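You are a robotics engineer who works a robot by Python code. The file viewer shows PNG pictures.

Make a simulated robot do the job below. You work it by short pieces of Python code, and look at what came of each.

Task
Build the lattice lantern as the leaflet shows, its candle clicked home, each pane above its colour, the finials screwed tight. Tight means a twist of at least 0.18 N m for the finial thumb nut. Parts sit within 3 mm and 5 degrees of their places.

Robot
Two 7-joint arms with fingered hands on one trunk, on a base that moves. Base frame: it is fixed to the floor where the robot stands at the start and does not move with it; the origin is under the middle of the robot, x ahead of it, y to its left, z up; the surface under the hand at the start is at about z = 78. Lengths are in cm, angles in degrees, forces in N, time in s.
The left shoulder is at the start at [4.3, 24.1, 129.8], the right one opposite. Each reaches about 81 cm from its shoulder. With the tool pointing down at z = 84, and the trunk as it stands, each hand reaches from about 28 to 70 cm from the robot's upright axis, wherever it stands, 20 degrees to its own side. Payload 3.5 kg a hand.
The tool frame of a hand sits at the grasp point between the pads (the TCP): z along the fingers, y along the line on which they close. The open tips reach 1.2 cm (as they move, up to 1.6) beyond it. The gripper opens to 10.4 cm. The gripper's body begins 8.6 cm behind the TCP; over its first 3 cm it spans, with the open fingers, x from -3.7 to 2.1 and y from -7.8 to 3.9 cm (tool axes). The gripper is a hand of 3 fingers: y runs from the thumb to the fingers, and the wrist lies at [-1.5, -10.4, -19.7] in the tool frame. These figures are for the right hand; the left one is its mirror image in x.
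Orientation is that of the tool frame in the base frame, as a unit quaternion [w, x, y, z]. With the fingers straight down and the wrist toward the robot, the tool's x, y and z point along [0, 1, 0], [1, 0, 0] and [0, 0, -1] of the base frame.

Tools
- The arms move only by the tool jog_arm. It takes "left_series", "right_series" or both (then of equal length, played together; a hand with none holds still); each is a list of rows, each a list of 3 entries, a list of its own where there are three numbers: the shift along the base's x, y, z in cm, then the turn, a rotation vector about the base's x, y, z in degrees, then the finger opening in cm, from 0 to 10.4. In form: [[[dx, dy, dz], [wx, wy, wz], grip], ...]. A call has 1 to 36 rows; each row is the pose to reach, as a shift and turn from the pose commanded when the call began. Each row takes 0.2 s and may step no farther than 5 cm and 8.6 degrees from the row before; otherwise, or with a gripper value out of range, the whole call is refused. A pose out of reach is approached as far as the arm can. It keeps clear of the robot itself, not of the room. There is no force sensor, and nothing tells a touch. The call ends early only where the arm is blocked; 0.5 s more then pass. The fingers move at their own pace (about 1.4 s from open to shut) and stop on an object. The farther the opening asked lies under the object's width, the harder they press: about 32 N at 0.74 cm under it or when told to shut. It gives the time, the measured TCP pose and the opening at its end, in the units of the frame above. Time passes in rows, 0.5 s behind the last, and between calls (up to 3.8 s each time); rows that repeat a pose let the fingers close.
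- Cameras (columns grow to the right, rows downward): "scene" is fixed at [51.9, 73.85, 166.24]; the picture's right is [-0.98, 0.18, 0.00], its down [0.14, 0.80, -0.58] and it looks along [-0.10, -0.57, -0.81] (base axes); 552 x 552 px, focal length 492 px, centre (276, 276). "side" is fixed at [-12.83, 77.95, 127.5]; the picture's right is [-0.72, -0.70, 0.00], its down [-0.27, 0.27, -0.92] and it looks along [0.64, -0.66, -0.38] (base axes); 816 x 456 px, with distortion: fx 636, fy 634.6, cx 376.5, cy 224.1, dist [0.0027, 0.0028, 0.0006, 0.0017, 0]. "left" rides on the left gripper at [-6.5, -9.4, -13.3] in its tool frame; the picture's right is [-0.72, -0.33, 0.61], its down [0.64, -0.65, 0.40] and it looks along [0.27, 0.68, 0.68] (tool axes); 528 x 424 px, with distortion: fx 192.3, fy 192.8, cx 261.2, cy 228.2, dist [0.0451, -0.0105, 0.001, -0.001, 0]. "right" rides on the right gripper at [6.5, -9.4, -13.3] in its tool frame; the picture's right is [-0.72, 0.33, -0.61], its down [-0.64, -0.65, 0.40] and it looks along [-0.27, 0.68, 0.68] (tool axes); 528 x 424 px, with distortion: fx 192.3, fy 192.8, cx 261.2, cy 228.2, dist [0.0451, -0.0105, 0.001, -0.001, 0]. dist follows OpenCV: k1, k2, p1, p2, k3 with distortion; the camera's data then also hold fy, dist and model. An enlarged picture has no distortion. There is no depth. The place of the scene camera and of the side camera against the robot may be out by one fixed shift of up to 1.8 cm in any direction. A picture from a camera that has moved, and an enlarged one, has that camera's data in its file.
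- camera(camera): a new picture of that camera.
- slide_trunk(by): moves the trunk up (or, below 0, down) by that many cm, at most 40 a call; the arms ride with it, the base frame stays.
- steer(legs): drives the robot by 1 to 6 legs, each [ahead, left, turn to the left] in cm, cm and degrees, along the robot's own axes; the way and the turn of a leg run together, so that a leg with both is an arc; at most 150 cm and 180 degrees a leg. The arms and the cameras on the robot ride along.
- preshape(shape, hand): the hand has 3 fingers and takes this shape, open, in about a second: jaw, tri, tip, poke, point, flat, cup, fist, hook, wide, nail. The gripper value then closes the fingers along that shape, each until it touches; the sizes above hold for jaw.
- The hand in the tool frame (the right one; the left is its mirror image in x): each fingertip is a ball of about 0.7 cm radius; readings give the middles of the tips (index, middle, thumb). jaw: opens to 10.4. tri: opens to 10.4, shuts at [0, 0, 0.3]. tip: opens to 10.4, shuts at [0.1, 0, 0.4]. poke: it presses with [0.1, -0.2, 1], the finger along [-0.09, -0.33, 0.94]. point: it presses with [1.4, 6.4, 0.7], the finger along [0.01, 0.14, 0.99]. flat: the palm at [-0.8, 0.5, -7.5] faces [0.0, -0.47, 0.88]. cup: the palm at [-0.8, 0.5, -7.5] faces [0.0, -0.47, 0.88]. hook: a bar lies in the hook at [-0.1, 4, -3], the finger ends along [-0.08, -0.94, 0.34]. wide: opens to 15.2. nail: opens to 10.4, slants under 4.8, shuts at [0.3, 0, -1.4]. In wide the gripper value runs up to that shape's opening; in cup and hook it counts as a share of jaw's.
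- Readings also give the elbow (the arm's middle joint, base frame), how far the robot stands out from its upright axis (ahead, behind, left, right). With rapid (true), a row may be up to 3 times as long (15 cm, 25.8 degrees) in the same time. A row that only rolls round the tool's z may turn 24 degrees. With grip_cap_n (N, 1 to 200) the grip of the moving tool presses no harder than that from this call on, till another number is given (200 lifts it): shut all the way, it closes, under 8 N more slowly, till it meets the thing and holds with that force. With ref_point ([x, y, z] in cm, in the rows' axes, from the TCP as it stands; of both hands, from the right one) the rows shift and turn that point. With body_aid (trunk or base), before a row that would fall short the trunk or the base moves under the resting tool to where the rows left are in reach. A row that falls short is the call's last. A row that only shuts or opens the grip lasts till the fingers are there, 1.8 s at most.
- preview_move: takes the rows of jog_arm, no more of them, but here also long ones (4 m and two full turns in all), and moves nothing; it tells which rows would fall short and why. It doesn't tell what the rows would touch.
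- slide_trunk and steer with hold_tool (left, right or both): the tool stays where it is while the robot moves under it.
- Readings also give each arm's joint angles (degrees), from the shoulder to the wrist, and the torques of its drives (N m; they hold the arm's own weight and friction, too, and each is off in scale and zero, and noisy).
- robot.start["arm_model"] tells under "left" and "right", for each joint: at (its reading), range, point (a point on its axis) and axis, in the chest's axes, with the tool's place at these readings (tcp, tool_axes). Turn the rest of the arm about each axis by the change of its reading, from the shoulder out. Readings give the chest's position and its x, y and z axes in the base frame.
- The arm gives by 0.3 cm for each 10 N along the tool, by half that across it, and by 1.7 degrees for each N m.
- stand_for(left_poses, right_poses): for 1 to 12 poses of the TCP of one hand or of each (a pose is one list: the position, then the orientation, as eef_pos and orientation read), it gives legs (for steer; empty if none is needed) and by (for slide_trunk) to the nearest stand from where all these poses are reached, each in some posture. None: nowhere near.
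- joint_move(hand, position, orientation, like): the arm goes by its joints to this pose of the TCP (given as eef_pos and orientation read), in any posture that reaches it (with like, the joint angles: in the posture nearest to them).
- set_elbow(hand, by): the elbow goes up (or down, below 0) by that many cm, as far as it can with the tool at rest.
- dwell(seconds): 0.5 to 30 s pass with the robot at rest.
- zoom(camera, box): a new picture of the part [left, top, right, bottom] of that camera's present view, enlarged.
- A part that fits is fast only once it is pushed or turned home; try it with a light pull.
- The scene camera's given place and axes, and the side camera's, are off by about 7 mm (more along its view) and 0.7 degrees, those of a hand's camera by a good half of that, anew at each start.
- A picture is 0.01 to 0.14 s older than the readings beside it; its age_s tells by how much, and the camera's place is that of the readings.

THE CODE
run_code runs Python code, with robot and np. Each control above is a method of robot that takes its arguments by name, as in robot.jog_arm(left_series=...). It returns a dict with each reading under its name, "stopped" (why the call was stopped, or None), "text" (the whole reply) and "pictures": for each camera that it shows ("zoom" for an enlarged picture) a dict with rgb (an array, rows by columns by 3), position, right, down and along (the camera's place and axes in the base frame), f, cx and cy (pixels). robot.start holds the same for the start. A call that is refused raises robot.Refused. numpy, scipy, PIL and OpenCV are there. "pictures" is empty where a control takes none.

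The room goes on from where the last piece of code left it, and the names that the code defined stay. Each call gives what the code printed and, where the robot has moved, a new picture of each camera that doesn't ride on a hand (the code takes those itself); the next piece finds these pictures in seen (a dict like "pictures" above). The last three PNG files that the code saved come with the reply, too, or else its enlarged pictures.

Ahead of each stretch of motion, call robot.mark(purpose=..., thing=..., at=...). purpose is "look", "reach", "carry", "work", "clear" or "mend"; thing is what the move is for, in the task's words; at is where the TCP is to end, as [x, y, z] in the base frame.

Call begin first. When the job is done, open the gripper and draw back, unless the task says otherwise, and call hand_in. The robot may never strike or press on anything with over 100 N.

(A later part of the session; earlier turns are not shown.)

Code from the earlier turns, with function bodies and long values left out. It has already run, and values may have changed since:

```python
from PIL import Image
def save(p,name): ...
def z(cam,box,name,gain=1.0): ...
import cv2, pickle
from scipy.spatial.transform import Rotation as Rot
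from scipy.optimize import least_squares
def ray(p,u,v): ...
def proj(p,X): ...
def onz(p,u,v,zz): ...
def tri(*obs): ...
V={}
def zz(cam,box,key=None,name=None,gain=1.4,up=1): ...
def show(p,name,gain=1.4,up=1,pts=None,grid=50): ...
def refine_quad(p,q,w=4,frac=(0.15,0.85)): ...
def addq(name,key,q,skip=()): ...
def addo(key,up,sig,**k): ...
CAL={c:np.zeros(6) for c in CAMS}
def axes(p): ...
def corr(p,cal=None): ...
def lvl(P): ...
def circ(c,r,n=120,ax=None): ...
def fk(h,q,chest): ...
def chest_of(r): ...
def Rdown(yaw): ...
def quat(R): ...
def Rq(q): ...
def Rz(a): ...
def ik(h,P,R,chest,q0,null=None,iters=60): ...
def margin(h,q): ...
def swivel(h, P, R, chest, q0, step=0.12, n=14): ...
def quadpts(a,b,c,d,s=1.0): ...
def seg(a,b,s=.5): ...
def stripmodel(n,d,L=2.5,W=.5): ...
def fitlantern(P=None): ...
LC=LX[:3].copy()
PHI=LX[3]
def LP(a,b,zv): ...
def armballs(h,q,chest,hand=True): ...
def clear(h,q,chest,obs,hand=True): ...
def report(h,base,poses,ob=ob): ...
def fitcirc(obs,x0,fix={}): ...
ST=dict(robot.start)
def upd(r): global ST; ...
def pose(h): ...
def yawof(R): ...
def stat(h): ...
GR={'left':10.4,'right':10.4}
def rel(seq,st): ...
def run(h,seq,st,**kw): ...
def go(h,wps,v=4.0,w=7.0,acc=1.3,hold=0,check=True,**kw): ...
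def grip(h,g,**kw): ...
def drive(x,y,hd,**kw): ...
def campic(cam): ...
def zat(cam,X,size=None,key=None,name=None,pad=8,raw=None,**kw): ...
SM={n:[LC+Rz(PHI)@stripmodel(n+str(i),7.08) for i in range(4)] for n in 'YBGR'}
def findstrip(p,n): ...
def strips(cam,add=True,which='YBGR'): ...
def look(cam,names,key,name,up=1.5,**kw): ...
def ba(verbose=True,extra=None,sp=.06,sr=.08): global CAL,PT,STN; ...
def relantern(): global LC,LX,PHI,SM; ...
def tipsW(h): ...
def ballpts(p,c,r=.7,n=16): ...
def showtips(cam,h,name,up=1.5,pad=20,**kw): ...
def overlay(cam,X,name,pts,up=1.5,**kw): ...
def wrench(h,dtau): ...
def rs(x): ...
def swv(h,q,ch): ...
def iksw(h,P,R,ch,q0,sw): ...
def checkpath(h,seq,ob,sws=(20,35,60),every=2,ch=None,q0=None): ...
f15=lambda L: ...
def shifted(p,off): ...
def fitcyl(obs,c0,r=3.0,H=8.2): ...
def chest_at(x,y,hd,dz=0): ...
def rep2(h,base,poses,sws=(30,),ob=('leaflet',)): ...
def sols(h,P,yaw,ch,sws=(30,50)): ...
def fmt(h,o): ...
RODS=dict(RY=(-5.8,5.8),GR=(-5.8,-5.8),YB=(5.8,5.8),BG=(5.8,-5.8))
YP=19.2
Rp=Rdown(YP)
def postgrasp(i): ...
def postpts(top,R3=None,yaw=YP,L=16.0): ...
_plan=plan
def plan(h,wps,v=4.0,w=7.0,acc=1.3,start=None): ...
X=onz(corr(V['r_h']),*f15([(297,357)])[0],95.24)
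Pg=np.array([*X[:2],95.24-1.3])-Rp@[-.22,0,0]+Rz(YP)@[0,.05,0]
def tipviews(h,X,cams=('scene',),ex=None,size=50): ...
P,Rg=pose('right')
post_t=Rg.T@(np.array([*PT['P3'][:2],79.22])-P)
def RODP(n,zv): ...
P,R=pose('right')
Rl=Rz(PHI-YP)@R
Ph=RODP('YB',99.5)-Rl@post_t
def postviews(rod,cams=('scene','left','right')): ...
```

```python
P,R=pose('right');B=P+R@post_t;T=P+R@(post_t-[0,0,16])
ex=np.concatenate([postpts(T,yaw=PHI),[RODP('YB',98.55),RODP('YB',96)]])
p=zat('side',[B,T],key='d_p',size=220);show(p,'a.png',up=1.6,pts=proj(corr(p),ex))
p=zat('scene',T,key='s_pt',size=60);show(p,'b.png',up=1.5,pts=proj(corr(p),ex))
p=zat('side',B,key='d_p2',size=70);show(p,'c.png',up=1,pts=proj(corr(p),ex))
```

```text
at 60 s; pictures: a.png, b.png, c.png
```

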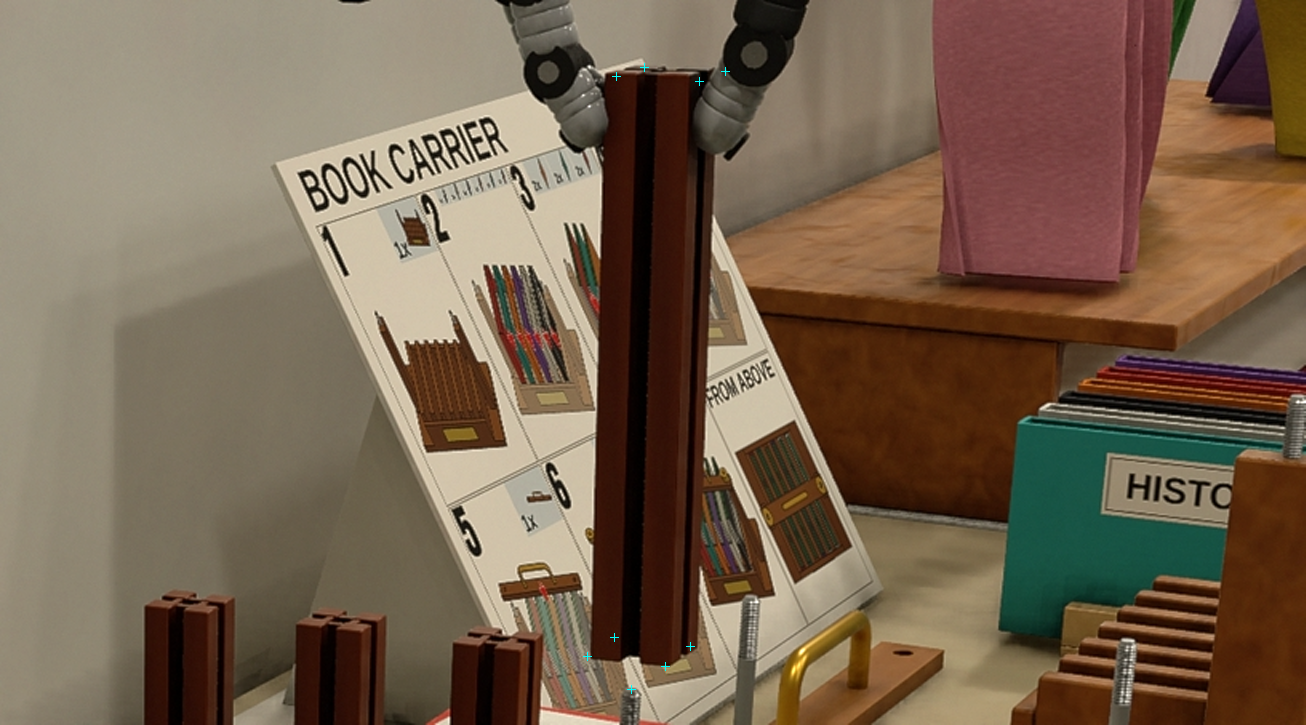

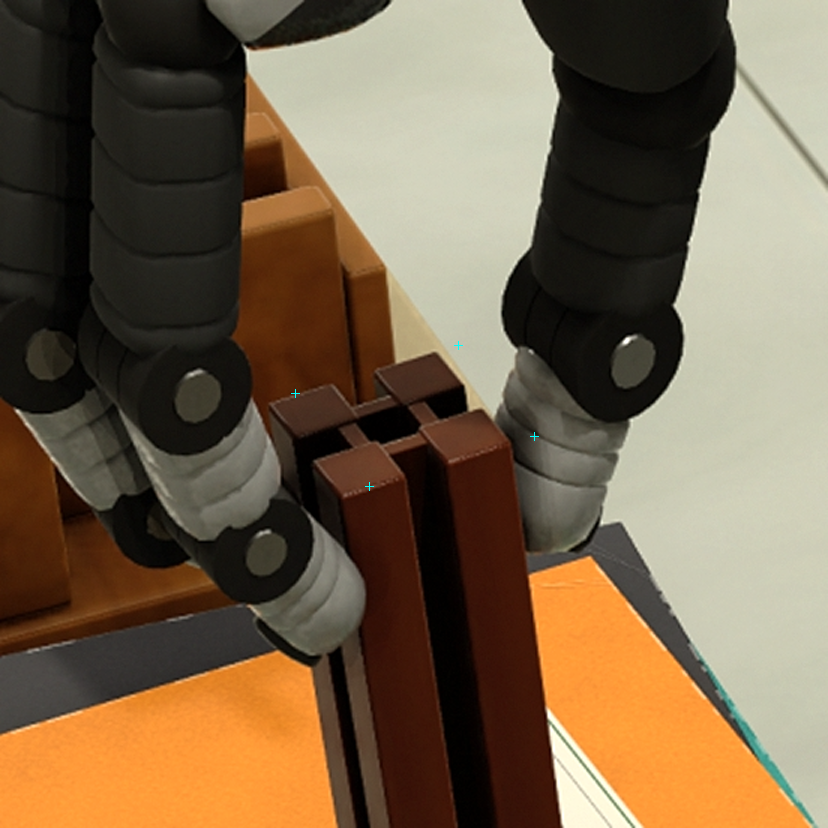

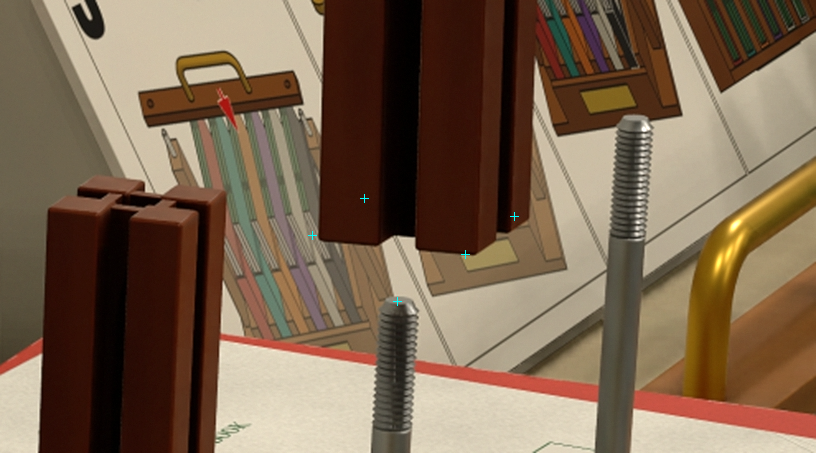

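```python
def striprefs(cam,which='YBGR'):
    raw=campic(cam);H,W=raw['rgb'].shape[:2];out=[]
    for n in which:
        X=np.array(SM[n]);pc=corr(raw)
        if ((X-pc['position'])@pc['along']).min()<2: continue
        uv=proj(pc,X)
        if (uv<4).any() or (uv>[W-4,H-4]).any(): continue
        p=zat(cam,X,size=max(W/6,np.ptp(uv,axis=0).max()*1.7),raw=raw);q=findstrip(p,n)
        if q is None: continue
        E=np.array([onz(corr(p),*q[i],LC[2])-X[i] for i in range(4)])[:,:2]
        if np.abs(E-E.mean(0)).max()>.07 or np.linalg.norm(E.mean(0))>.6: continue
        out+=[(p,X[i],q[i],2.0) for i in range(4)]
    return out
def px(key,up,uv): return (V[key],(np.array(uv,float)+.5)/up-.5)
def fitbody(obs,x0,refs=(),prior=(9,9,9,9,9,9),verbose=True):
    """obs: (pic, model point, uv, sigma); refs: (pic, world point, uv, sigma); x: centre, tilt x, tilt y, yaw"""
    cams=sorted(set(o[0]['cam'] for o in list(obs)+list(refs)));x0=np.array(x0,float)
    def res(x):
        M=Rot.from_rotvec([x[3],x[4],0],degrees=True).as_matrix()@Rz(x[5]);cal={c:CAL[c]+x[6+6*i:12+6*i] for i,c in enumerate(cams)}
        r=[];cc={}
        def cp(p):
            if id(p) not in cc: cc[id(p)]=corr(p,cal)
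            return cc[id(p)]
        for p,m,uv,sg in obs: r+=list((proj(cp(p),x[:3]+M@np.array(m,float))-uv)/sg)
        for p,X,uv,sg in refs: r+=list((proj(cp(p),X)-uv)/sg)
        for i,c in enumerate(cams): r+=list(x[6+6*i:12+6*i]/(([.09]*3+[.17]*3) if c in('left','right') else ([.02]*3+[.01]*3)))
        return np.concatenate([r,(x[:6]-x0)/prior])
    s=least_squares(res,np.concatenate([x0,np.zeros(6*len(cams))]),loss='soft_l1',f_scale=2)
    sd_=np.sqrt(np.diag(np.linalg.inv(s.jac.T@s.jac)))[:6]
    if verbose: print('fit',s.x[:6],'sd',sd_,'\n  res',np.linalg.norm(s.fun[:2*(len(obs)+len(refs))].reshape(-1,2),axis=1).round(1)[:len(obs)+6])
    return s.x[:6]
PC=[(1,1),(-1,1),(-1,-1),(1,-1)]
def pobs(key,up,end,sg=1.3,**cs): return [(V[key],[1.14*PC[int(k[1])][0],1.14*PC[int(k[1])][1],16*end],px(key,up,uv)[1],sg) for k,uv in cs.items()]
def ref(key,up,X,uv,sg=1.3): return [(V[key],np.array(X,float),px(key,up,uv)[1],sg)]
obs=pobs('s_p',1.5,0,c0=(393,457),c1=(541,404),c3=(329,366))+pobs('s_pt',1.5,1,c0=(343,497),c1=(513,445),c2=(434,352),c3=(269,403))+pobs('d_p2',1,0,2,c0=(319,240),c1=(477,255),c2=(529,219))+pobs('d_p',1.6,1,c0=(605,74),c1=(691,77),c2=(715,69))+pobs('r_p',1.5,0,c1=(288,342),c0=(380,208),c2=(414,431))+pobs('l_p',1.5,0,c0=(324,356),c1=(454,354),c2=(501,259))
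tipYB,e=tri((corr(V['d_p2']),398,300),(corr(V['s_p']),*f15([(422,453)])[0]));print('tip',tipYB,e,tipYB-RODP('YB',98.55))
tipBG,e=tri((corr(V['d_p2']),635,118),(corr(V['s_p']),*f15([(105,12)])[0]));print('tip',tipBG,e,tipBG-RODP('BG',98.55))
refs=ref('l_p',1.5,RODP('YB',98.55),(401,345))+striprefs('left')+striprefs('right');print(len(refs))
x=fitbody(obs,[*B,0,0,PHI],refs);print('foot rel rod',Rz(-PHI)@(x[:3]-RODP('YB',98.55)))
```

```text
tip [48.41 -7.2  98.56] [0.04, 0.04] [-0.05  0.09  0.01]
tip [ 52.1  -18.3   98.55] [0.03, 0.03] [-0.02 -0.   -0.  ]
21
fit [48.14 -7.33 99.66  0.29  2.15 17.57] sd [0.02 0.03 0.03 0.12 0.08 0.36] 
  res [1.  2.4 1.1 0.7 2.9 1.1 2.2 1.9 1.5 1.8 0.8 1.6 0.1 0.6 2.2 1.  1.  0.4 1.2 1.8 0.2 0.1 0.3 0.3 0.4]
foot rel rod [-0.32  0.06  1.11]
at 60 s; pictures: 320_zoom.png, 321_zoom.png, 322_zoom.png
```

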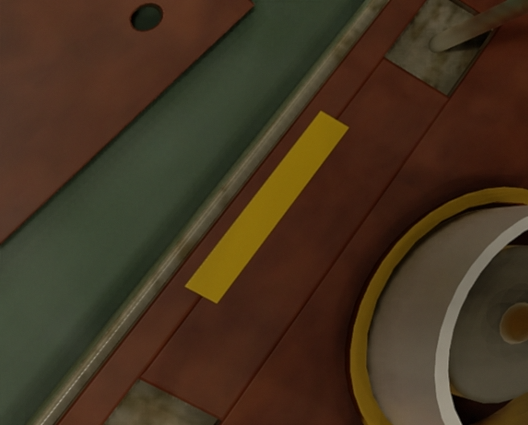

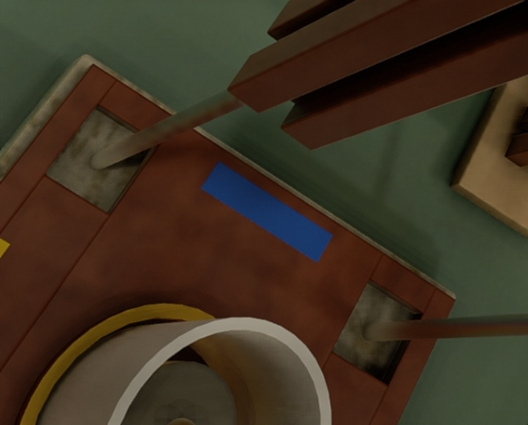

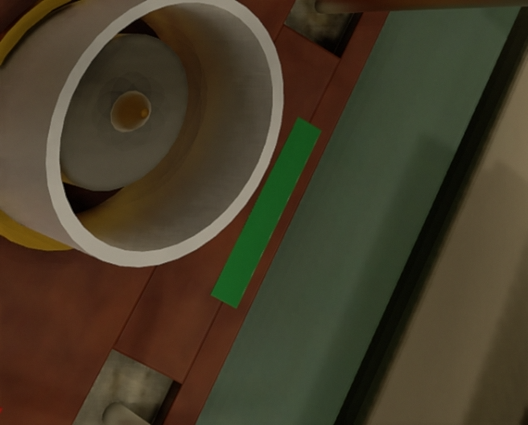

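```python
def Mof(x): return Rot.from_rotvec([x[3],x[4],0],degrees=True).as_matrix()@Rz(x[5])
def target(h,x,c,yaw):
    P,R=pose(h);D=Rz(yaw)@Mof(x).T;return np.array(c)+D@(P-x[:3]),D@R
def hold(h,x):
    P,R=pose(h);return (R.T@(x[:3]-P),R.T@Mof(x))
def held(h,H):
    P,R=pose(h);M=R@H[1];zax=M[:,2];rv=np.cross([0,0,1],zax);T=Rot.from_rotvec(rv).as_matrix();Y=T.T@M
    return np.array([*(P+R@H[0]),*np.degrees(rv[:2]),np.degrees(np.arctan2(Y[1,0],Y[0,0]))])
H=hold('right',x)
tip=np.array([48.42,-7.23,98.55])
Pt,Rt=target('right',x,tip+[0,0,.45],PHI)
go('right',[dict(P=Pt,R=Rt)],v=.8,w=1.2);stat('right')
def postviews(tip,cams=('scene','side','right')):
    x=held('right',H);print('foot by arm',x,x[:3]-tip)
    ex=np.concatenate([postpts(tip+[0,0,16+x[2]-tip[2]],yaw=PHI)[4:],[tip]])
    for cam,nm in zip(cams,('a.png','b.png','c.png')):
        p=zat(cam,[x[:3],tip],key=cam[:2]+'_p',size={'scene':50,'side':70}.get(cam,70));show(p,nm,up=1.5 if cam!='side' else 1,pts=proj(corr(p),ex))
        print(cam,((proj(corr(p),ex)+.5)*(1.5 if cam!='side' else 1)-.5).round().astype(int).tolist())
postviews(tip)
```

```text
rows 3 err [-0.03  0.03 -0.1 ] [-0.12  0.03 -0.  ]
right t 60.8 P [ 48.27  -6.88 113.71] yaw 19.23 ztilt [ 2.32 -0.1 ] w 1.83 elbow [20.23, -32.04, 125.83] 
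   q [-1.6, 12.2, -29.4, 118.4, -9.3, -76.5, 28.7] tau [6.88, -0.12, 1.02, 4.62, -0.27, 0.85, 0.03] 
   tips [[0.52, 1.79, 0.42], [-1.13, 1.73, 0.48], [0.0, -1.68, 0.49]] chest [8.95, -4.9, 155.86] base [8.61, -4.87, 15.2]
foot by arm [48.39 -7.23 98.9  -0.12  0.03 18.39] [-0.03  0.    0.35]
scene [[366, 489], [537, 430], [457, 321], [287, 378], [414, 427]]
side [[307, 224], [459, 243], [508, 204], [359, 186], [407, 237]]
right [[380, 181], [266, 350], [424, 457], [526, 286], [390, 322]]
at 61 s; pictures: scene, side, a.png, b.png, c.png
```

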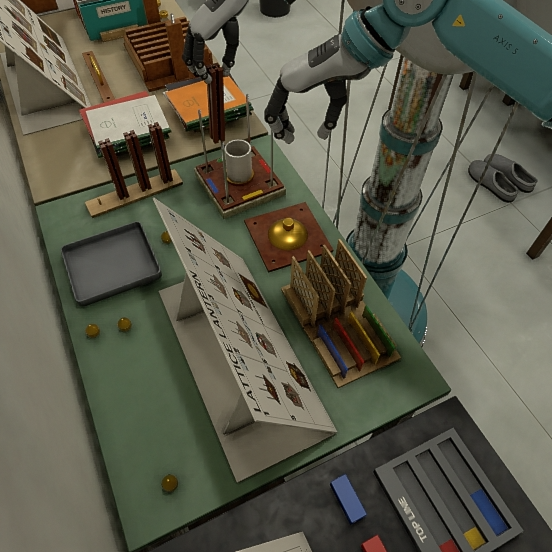

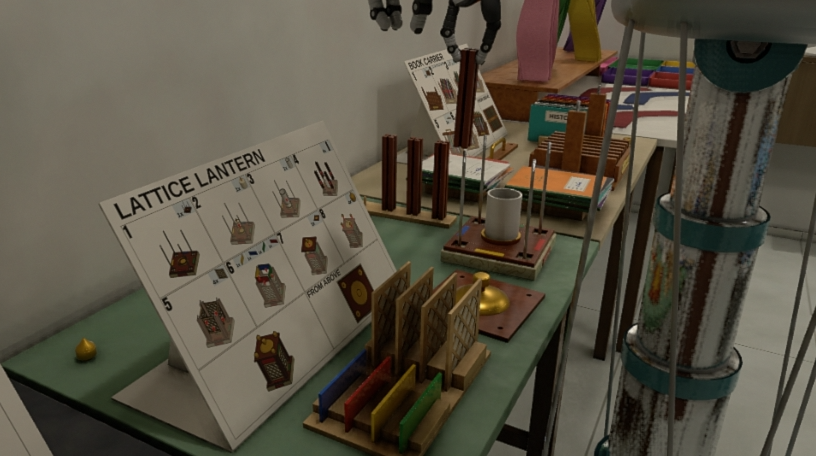

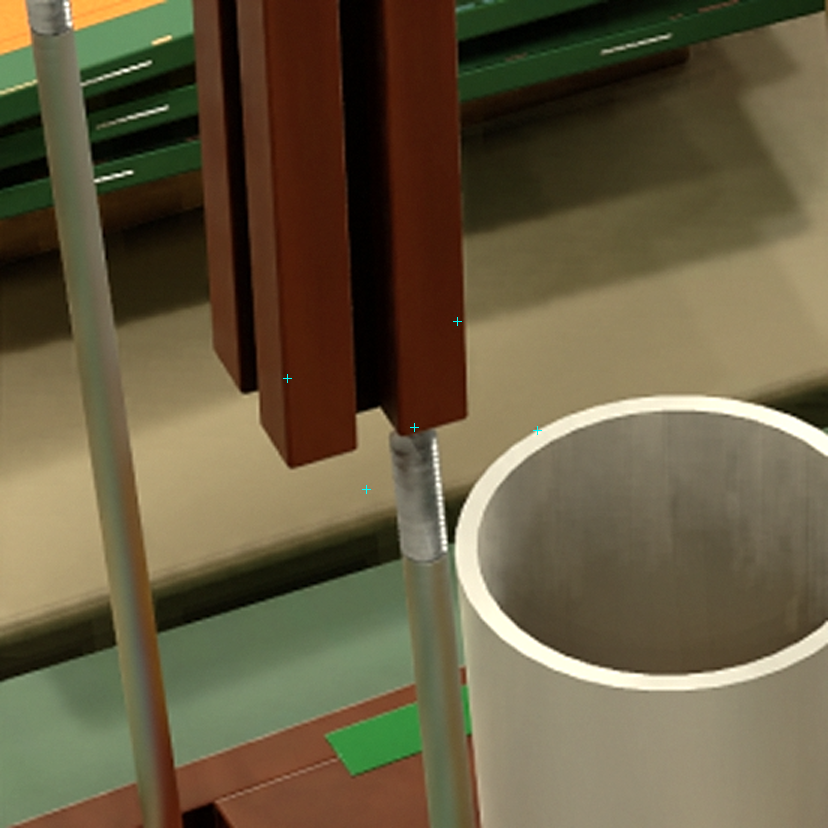

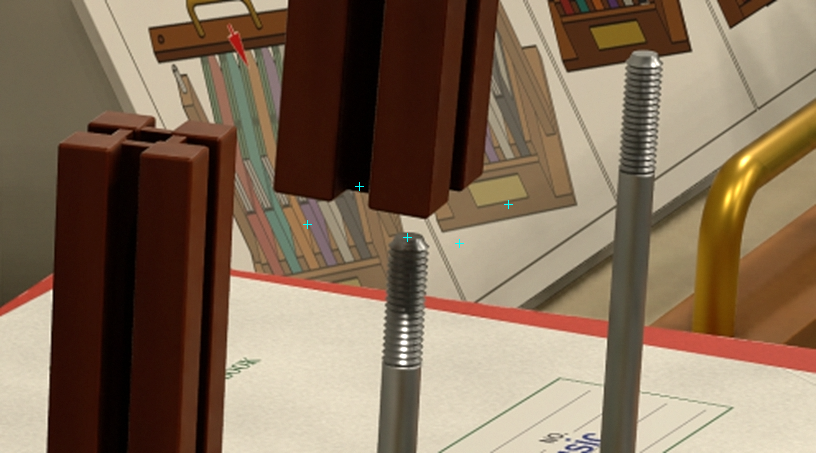

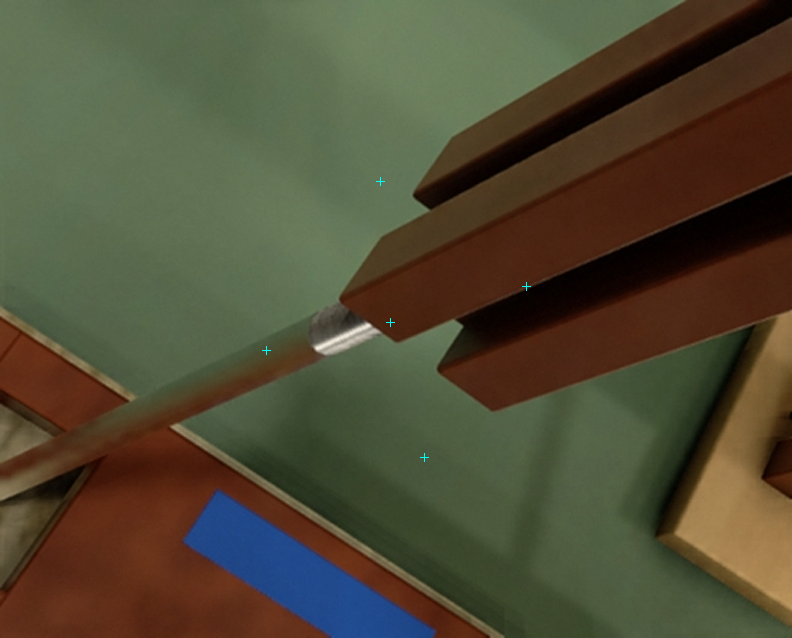

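```python
x=held('right',H);T=x[:3]+[0,0,16]
p=zat('scene',T,key='s_pt',size=60,name='a.png',up=1.5)
p=zat('side',T,key='d_pt',size=70,name='b.png')
showtips('right','right','c.png',pad=25)
```

```text
at 61 s; pictures: a.png, b.png, c.png
```

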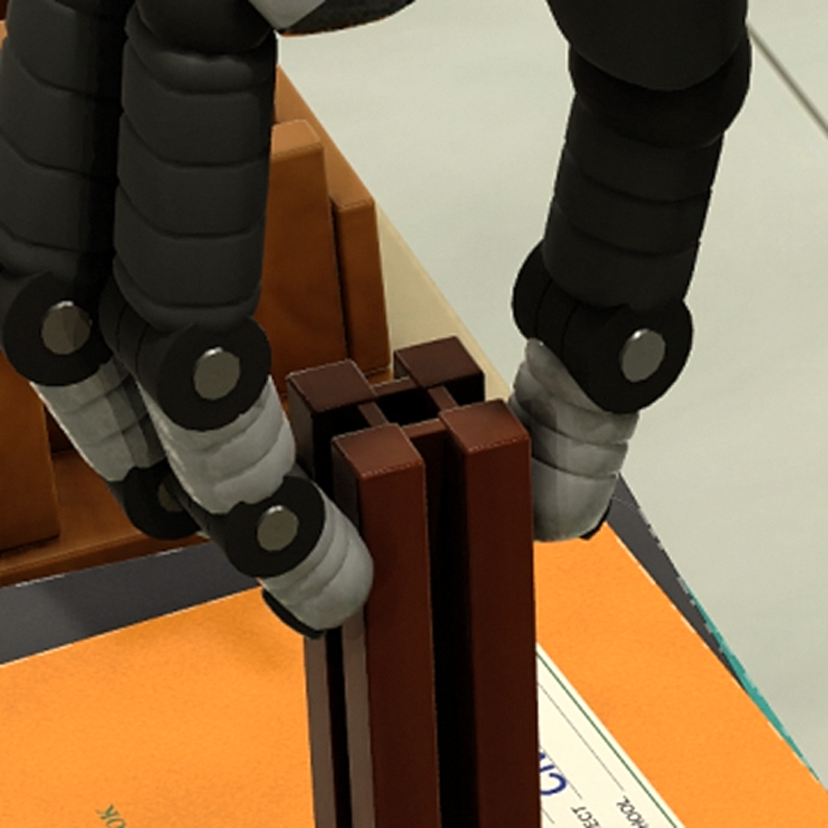

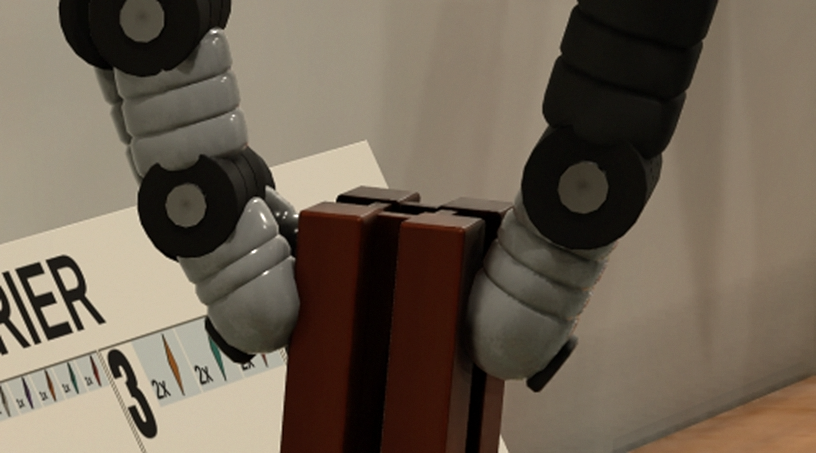

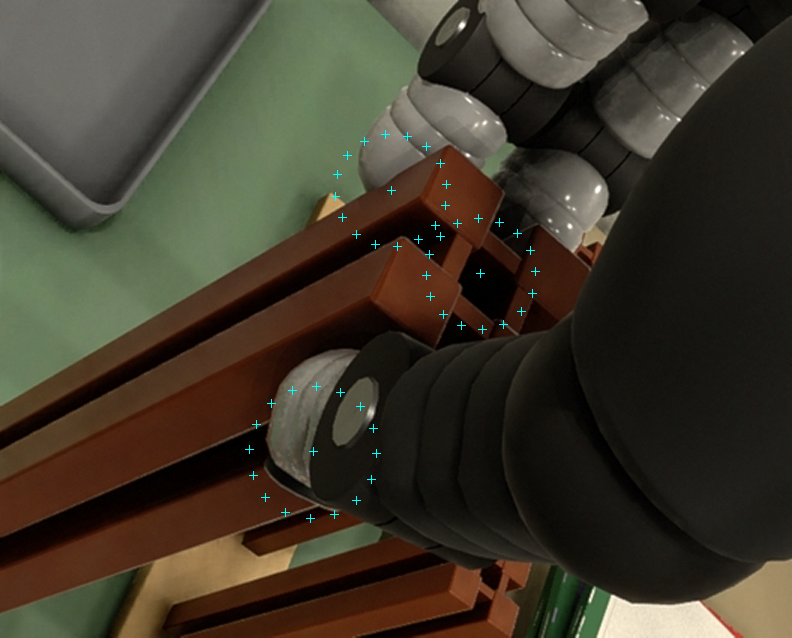

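```python
p0=V['ri_p'];s0=V['sc_p']
upd(robot.dwell(seconds=0.5));stat('right')
postviews(tip)
```

```text
right t 61.3 P [ 48.25  -6.88 113.7 ] yaw 19.23 ztilt [ 2.32 -0.1 ] w 1.83 elbow [20.23, -32.04, 125.83] 
   q [-1.6, 12.2, -29.4, 118.4, -9.2, -76.5, 28.7] tau [7.5, -0.14, 1.27, 5.04, -0.23, 0.71, 0.06] 
   tips [[0.52, 1.79, 0.42], [-1.13, 1.73, 0.48], [0.0, -1.68, 0.49]] chest [8.95, -4.9, 155.86] base [8.61, -4.87, 15.2]
foot by arm [48.37 -7.23 98.89 -0.12  0.03 18.39] [-0.05  0.    0.34]
scene [[366, 488], [537, 429], [457, 320], [287, 377], [414, 425]]
side [[307, 225], [459, 244], [508, 205], [359, 186], [407, 237]]
right [[380, 182], [266, 350], [424, 458], [527, 287], [391, 322]]
at 61 s; pictures: scene, side, a.png, b.png, c.png
```

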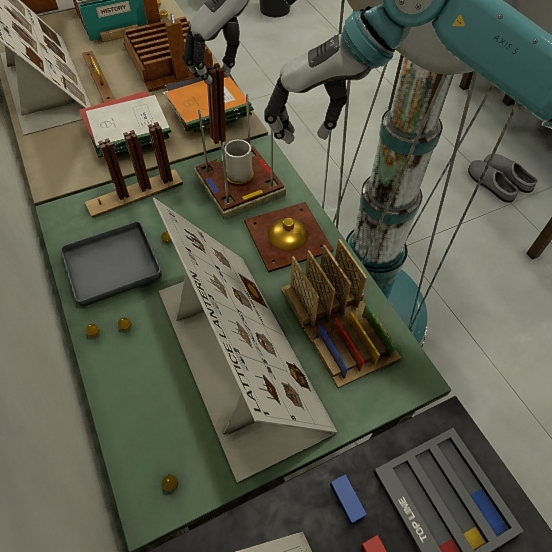

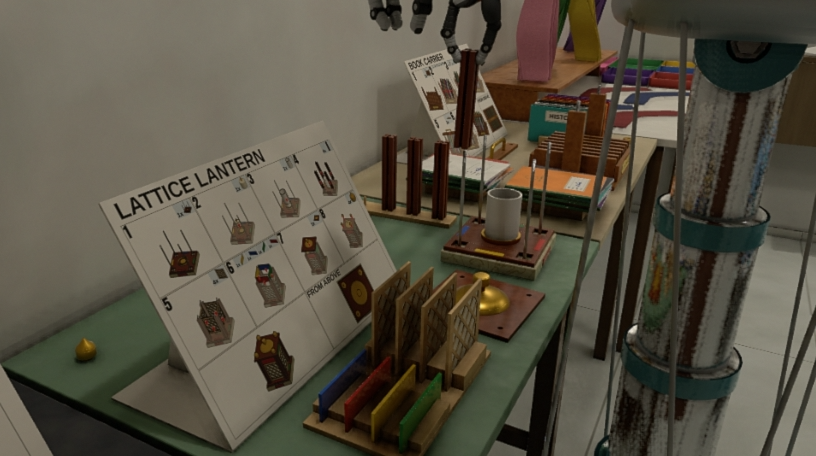

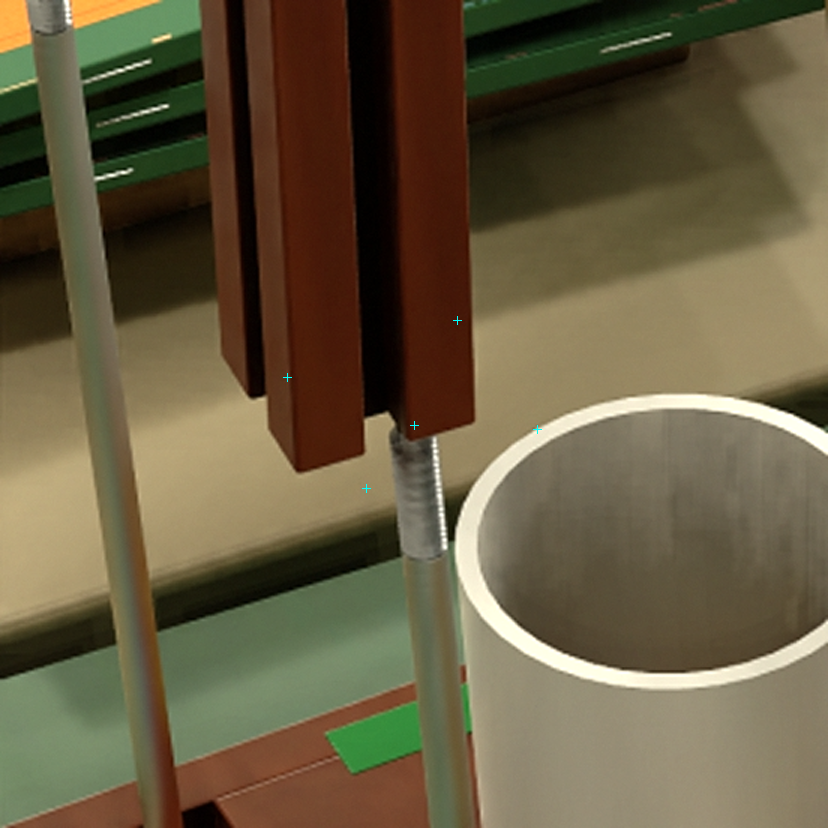

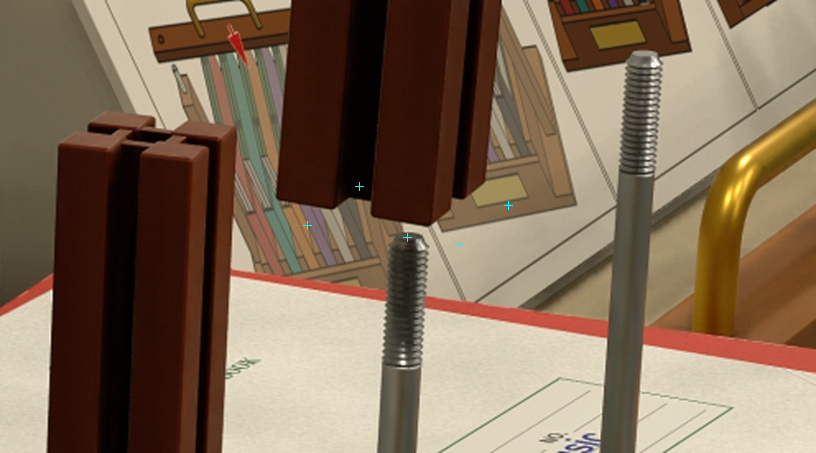

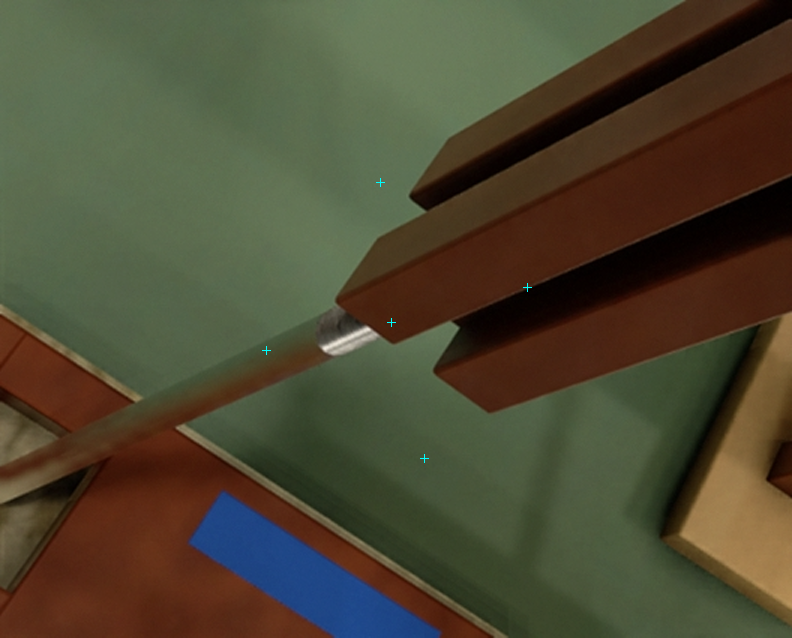

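```python
def samewin(p,cam):
    q=zz(cam,[150,150,400,350]);return q
def warp_to(q,p):
    A=np.array([[p['f']/q['f'],0,p['cx']-q['cx']*p['f']/q['f']],[0,p['f']/q['f'],p['cy']-q['cy']*p['f']/q['f']]])
    return cv2.warpAffine(np.asarray(q['rgb']),A,p['rgb'].shape[1::-1],flags=cv2.INTER_CUBIC)
old=V['r_h'];new=zat('right',tipsW('right'),pad=32)
a=np.asarray(old['rgb']);b=warp_to(new,old)
Image.fromarray(np.clip(np.hstack([a,b,(a/2+b/2)])*1.6,0,255).astype('uint8')).save('a.png')
P,R=pose('right');print(R.T@(new['position']-P),R.T@axes(new))
```

```text
[  6.66  -9.31 -13.4 ] [[-0.72 -0.64 -0.27]
 [ 0.33 -0.65  0.68]
 [-0.61  0.4   0.68]]
at 61 s; pictures: a.png
```

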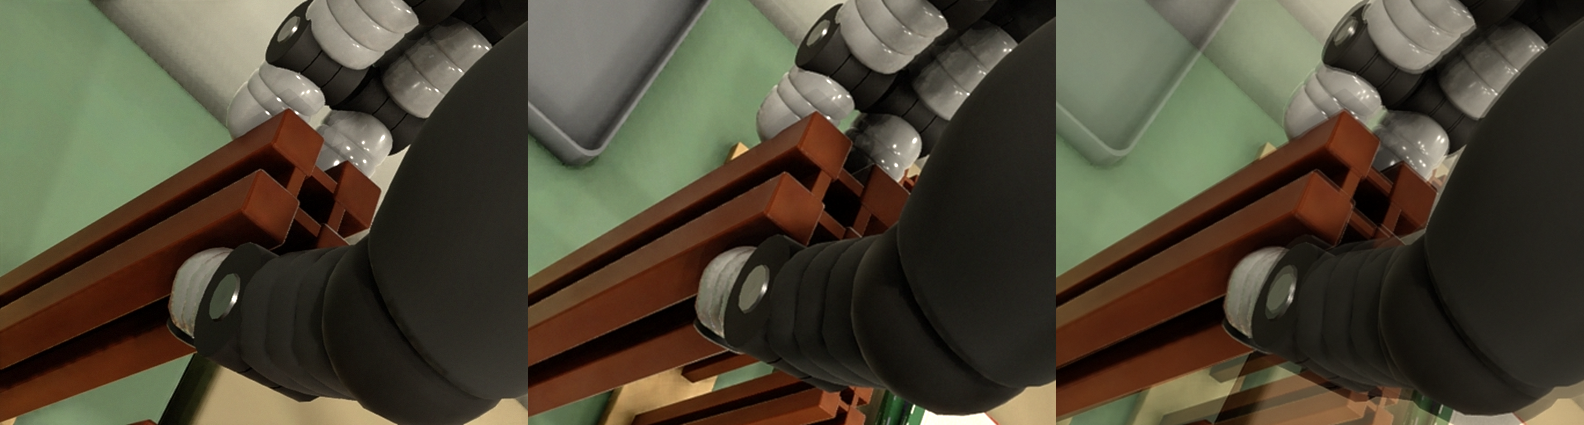

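```python
x=held('right',H);T=x[:3]+[0,0,16]
p=zat('scene',T,key='s_pt',size=60,name='a.png',up=1.5)
p=zat('side',T,key='d_pt',size=70,name='b.png')
p=zat('left',x[:3],key='l_p',size=70,name='c.png',up=1.5)
```

```text
at 61 s; pictures: a.png, b.png, c.png
```

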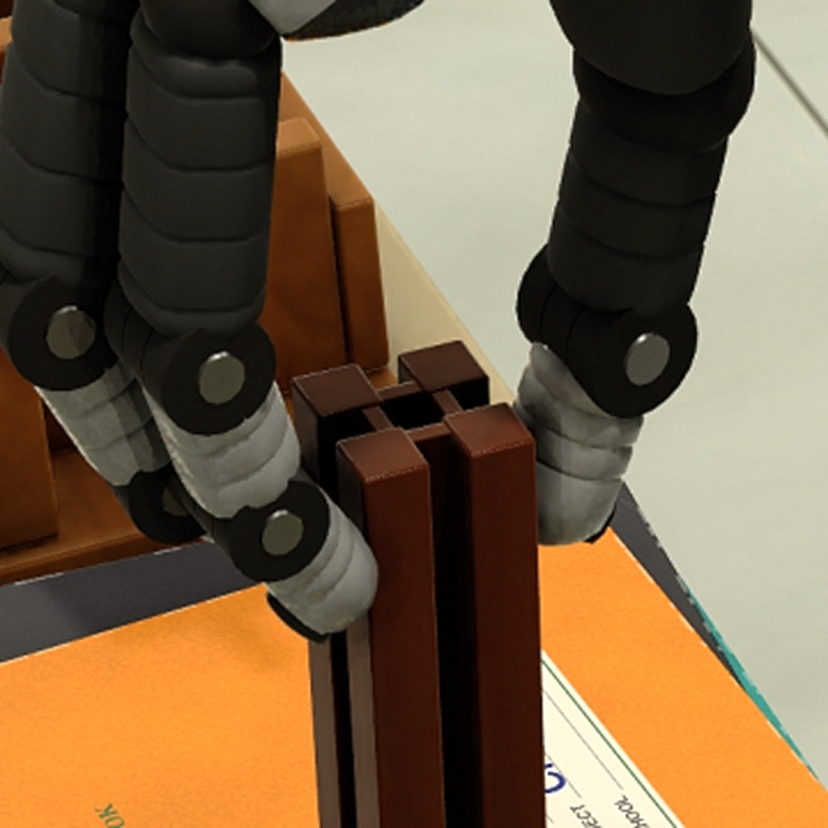

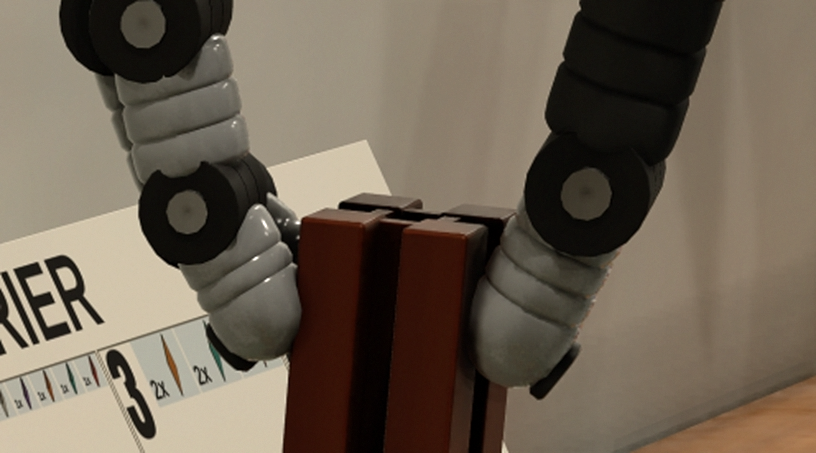

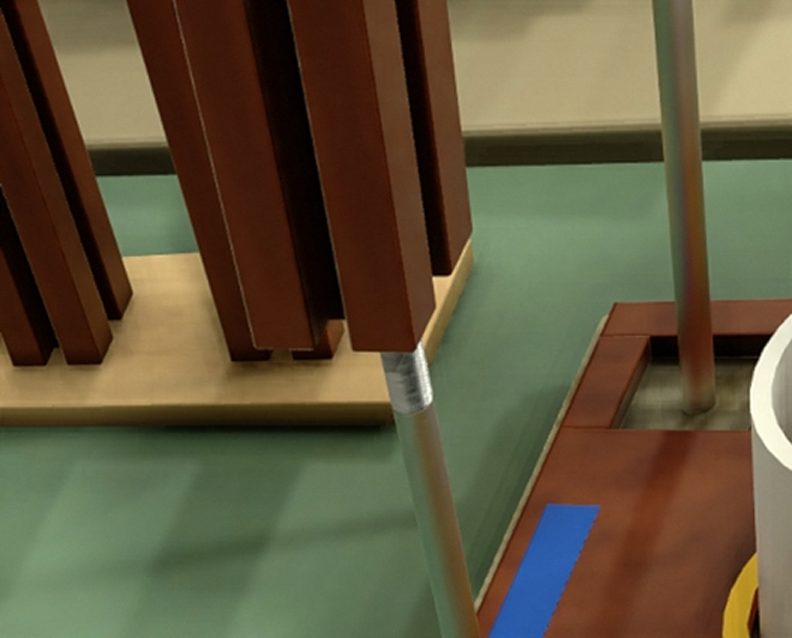

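```python
obs=pobs('sc_p',1.5,0,c0=(299,473),c1=(475,421),c3=(222,353))+pobs('s_pt',1.5,1,c0=(364,483),c1=(535,440),c2=(461,341),c3=(291,380))+pobs('si_p',1,0,2,c0=(276,199),c1=(431,226),c2=(485,181))+pobs('d_pt',1,1,2,c0=(301,217),c1=(469,236))+pobs('ri_p',1.5,0,c1=(335,300),c0=(448,139),c2=(489,413))+pobs('l_p',1.5,0,c0=(254,348),c1=(417,352),c2=(472,233))
refs=striprefs('left')+striprefs('right');print(len(refs))
x=fitbody(obs,held('right',H),refs);print('foot rel rod',Rz(-PHI)@(x[:3]-tip))
H=hold('right',x)
Pt,Rt=target('right',x,tip+[0,0,.45],PHI)
go('right',[dict(P=Pt,R=Rt)],v=.5,w=1.0,hold=1);stat('right')
postviews(tip)
```

```text
20
fit [49.13 -7.45 99.06 -1.19 -2.82 17.1 ] sd [0.02 0.03 0.03 0.11 0.08 0.33] 
  res [0.9 1.9 2.2 2.1 1.7 0.6 2.6 2.6 1.2 1.3 1.2 3.9 0.9 1.2 1.6 2.8 1.8 1.3 0.2 0.2 0.3 0.3 0.3 0.3]
foot rel rod [ 0.6  -0.43  0.51]
rows 5 err [ 0.14 -0.11 -0.01] [-0.08 -0.1   0.13]
right t 62.5 P [ 48.4   -7.08 113.66] yaw 20.62 ztilt [-0.43  0.99] w 1.79 elbow [20.76, -32.36, 126.21] 
   q [-0.6, 13.1, -27.8, 118.1, -3.8, -77.3, 27.0] tau [8.6, 0.4, 0.95, 4.47, -0.05, 0.77, -0.04] 
   tips [[0.52, 1.79, 0.42], [-1.16, 1.78, 0.39], [-0.09, -1.69, 0.31]] chest [8.95, -4.9, 155.86] base [8.61, -4.87, 15.2]
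foot by arm [48.59 -7.36 98.99 -0.08 -0.1  18.52] [ 0.17 -0.13  0.44]
scene [[375, 488], [546, 429], [466, 320], [297, 377], [424, 432]]
side [[310, 224], [462, 243], [512, 204], [362, 185], [410, 243]]
right [[373, 184], [257, 346], [411, 456], [516, 291], [379, 324]]
at 63 s; pictures: scene, side, a.png, b.png, c.png
```

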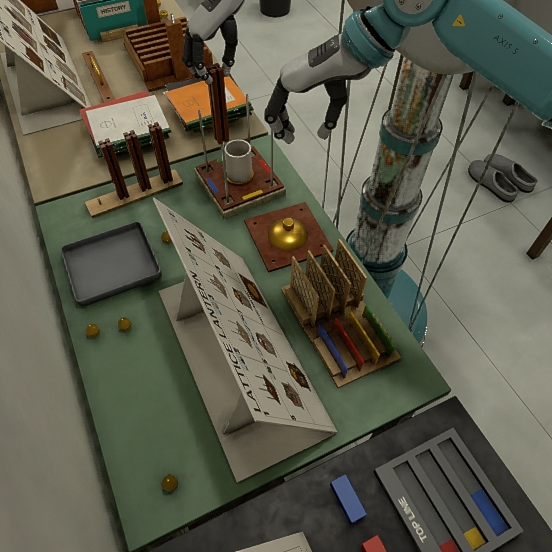

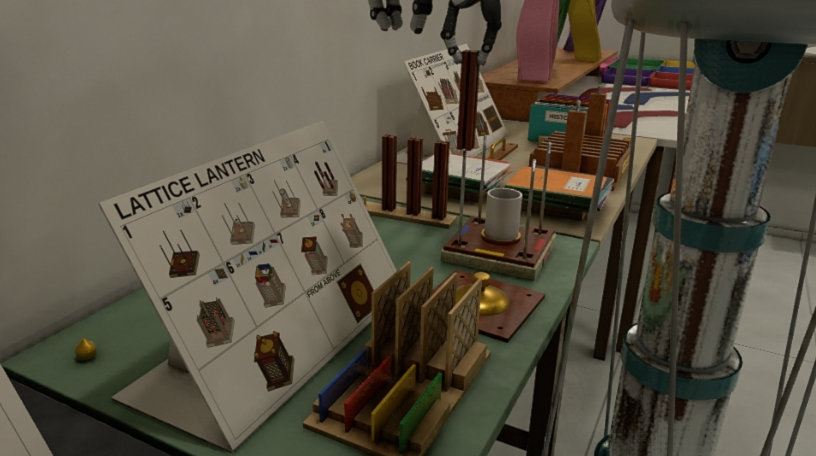

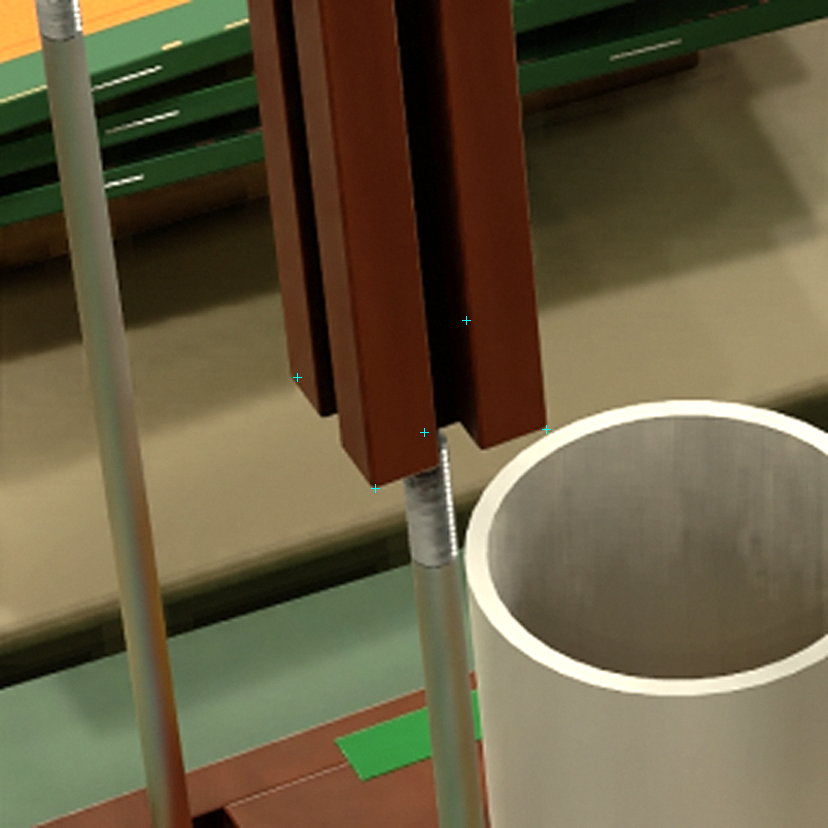

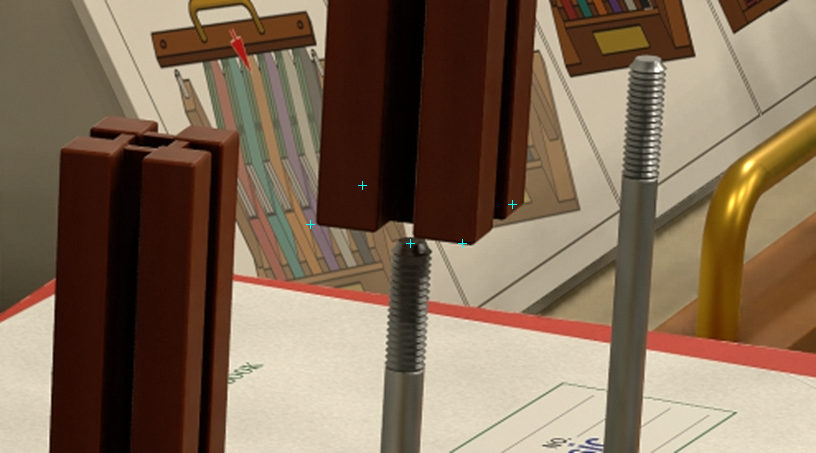

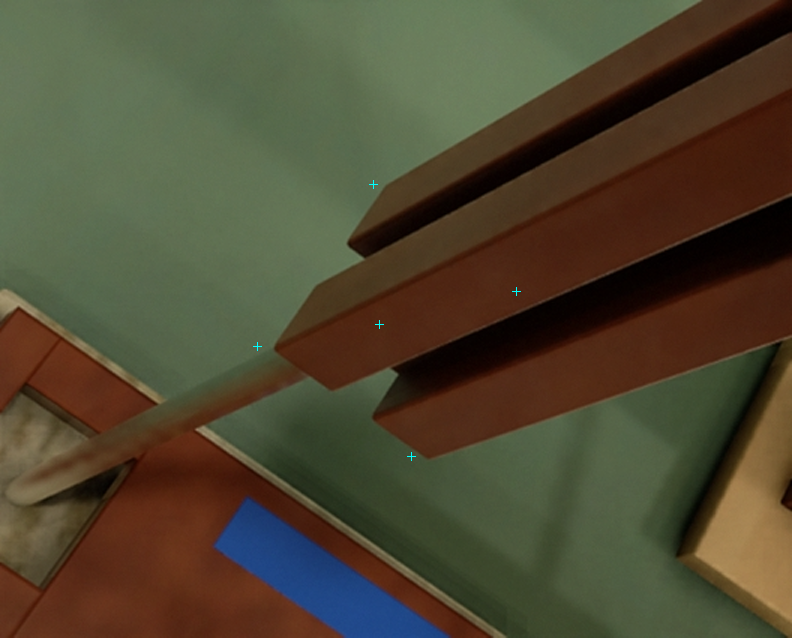

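```python
obs=pobs('sc_p',1.5,0,c0=(373,488),c1=(547,427),c3=(291,376))+pobs('si_p',1,0,2,c0=(317,225),c1=(475,244),c2=(524,202))+pobs('ri_p',1.5,0,c1=(274,347),c0=(384,186),c2=(429,459))
refs=striprefs('right')
xh=held('right',H)
x=fitbody(obs,xh,refs,prior=(1,1,1,.3,.3,1));print('foot rel rod',Rz(-PHI)@(x[:3]-tip))
x2=fitbody(obs[:6],xh,[],prior=(1,1,1,.3,.3,1));print('fixed only',Rz(-PHI)@(x2[:3]-tip))
p=zat('left',x[:3],key='l_p',size=60);show(p,'a.png',up=1.5,pts=proj(corr(p),np.concatenate([postpts(tip+[0,0,16.45],yaw=PHI)[4:],seg(tip,tip-[0,0,4],1)])))
```

```text
fit [48.43 -7.4  98.93 -0.27 -0.08 18.96] sd [0.02 0.03 0.03 0.29 0.28 0.42] 
  res [1.2 2.4 1.8 1.6 1.7 2.4 1.  1.2 2.  0.3 0.3 0.3 0.2 0.2 0.3]
foot rel rod [-0.04 -0.16  0.38]
fit [48.42 -7.42 98.91 -0.26 -0.08 18.88] sd [0.03 0.06 0.04 0.29 0.28 0.57] 
  res [1.2 2.3 2.  1.9 1.4 2.2]
fixed only [-0.06 -0.18  0.36]
at 63 s; pictures: a.png
```

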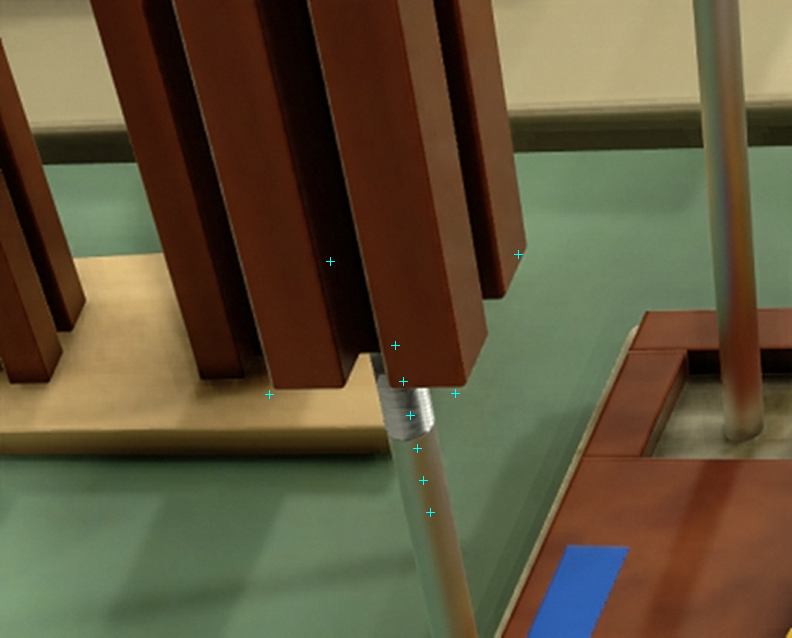

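```python
H=hold('right',x);P,R=pose('right');d=tip-x[:3];tau0=np.array(ST['right_joint torques'])
go('right',[dict(P=P+[d[0],d[1],0],r=.05,v=.15),dict(P=P+[d[0],d[1],-.9],v=.3,r=.2),dict(P=P+[d[0],d[1],-2.4],v=.7)],v=1);stat('right');print('F',wrench('right',np.array(ST['right_joint torques'])-tau0))
postviews(tip)
```

```text
rows 7 err [-0.14  0.19  0.14] [-0.09  0.06  0.07]
right t 64.2 P [ 48.25  -6.72 111.4 ] yaw 20.68 ztilt [-0.49  0.9 ] w 1.71 elbow [20.48, -32.37, 126.03] 
   q [-1.6, 12.8, -28.4, 114.2, -5.1, -72.7, 27.7] tau [5.62, 0.57, 0.97, 4.1, -0.12, 0.34, 0.01] 
   tips [[0.59, 1.71, 0.46], [-1.02, 1.57, 0.46], [-0.02, -1.48, 0.29]] chest [8.93, -4.89, 155.86] base [8.61, -4.87, 15.2]
F [1.8  1.45 0.42]
foot by arm [48.27 -7.06 96.67 -0.37 -0.01 19.02] [-0.15  0.17 -1.88]
scene [[368, 554], [536, 495], [457, 386], [291, 444], [401, 350]]
side [[303, 297], [454, 317], [504, 275], [355, 256], [411, 162]]
right [[354, 202], [241, 364], [394, 474], [497, 308], [434, 308]]
at 64 s; pictures: scene, side, a.png, b.png, c.png
```

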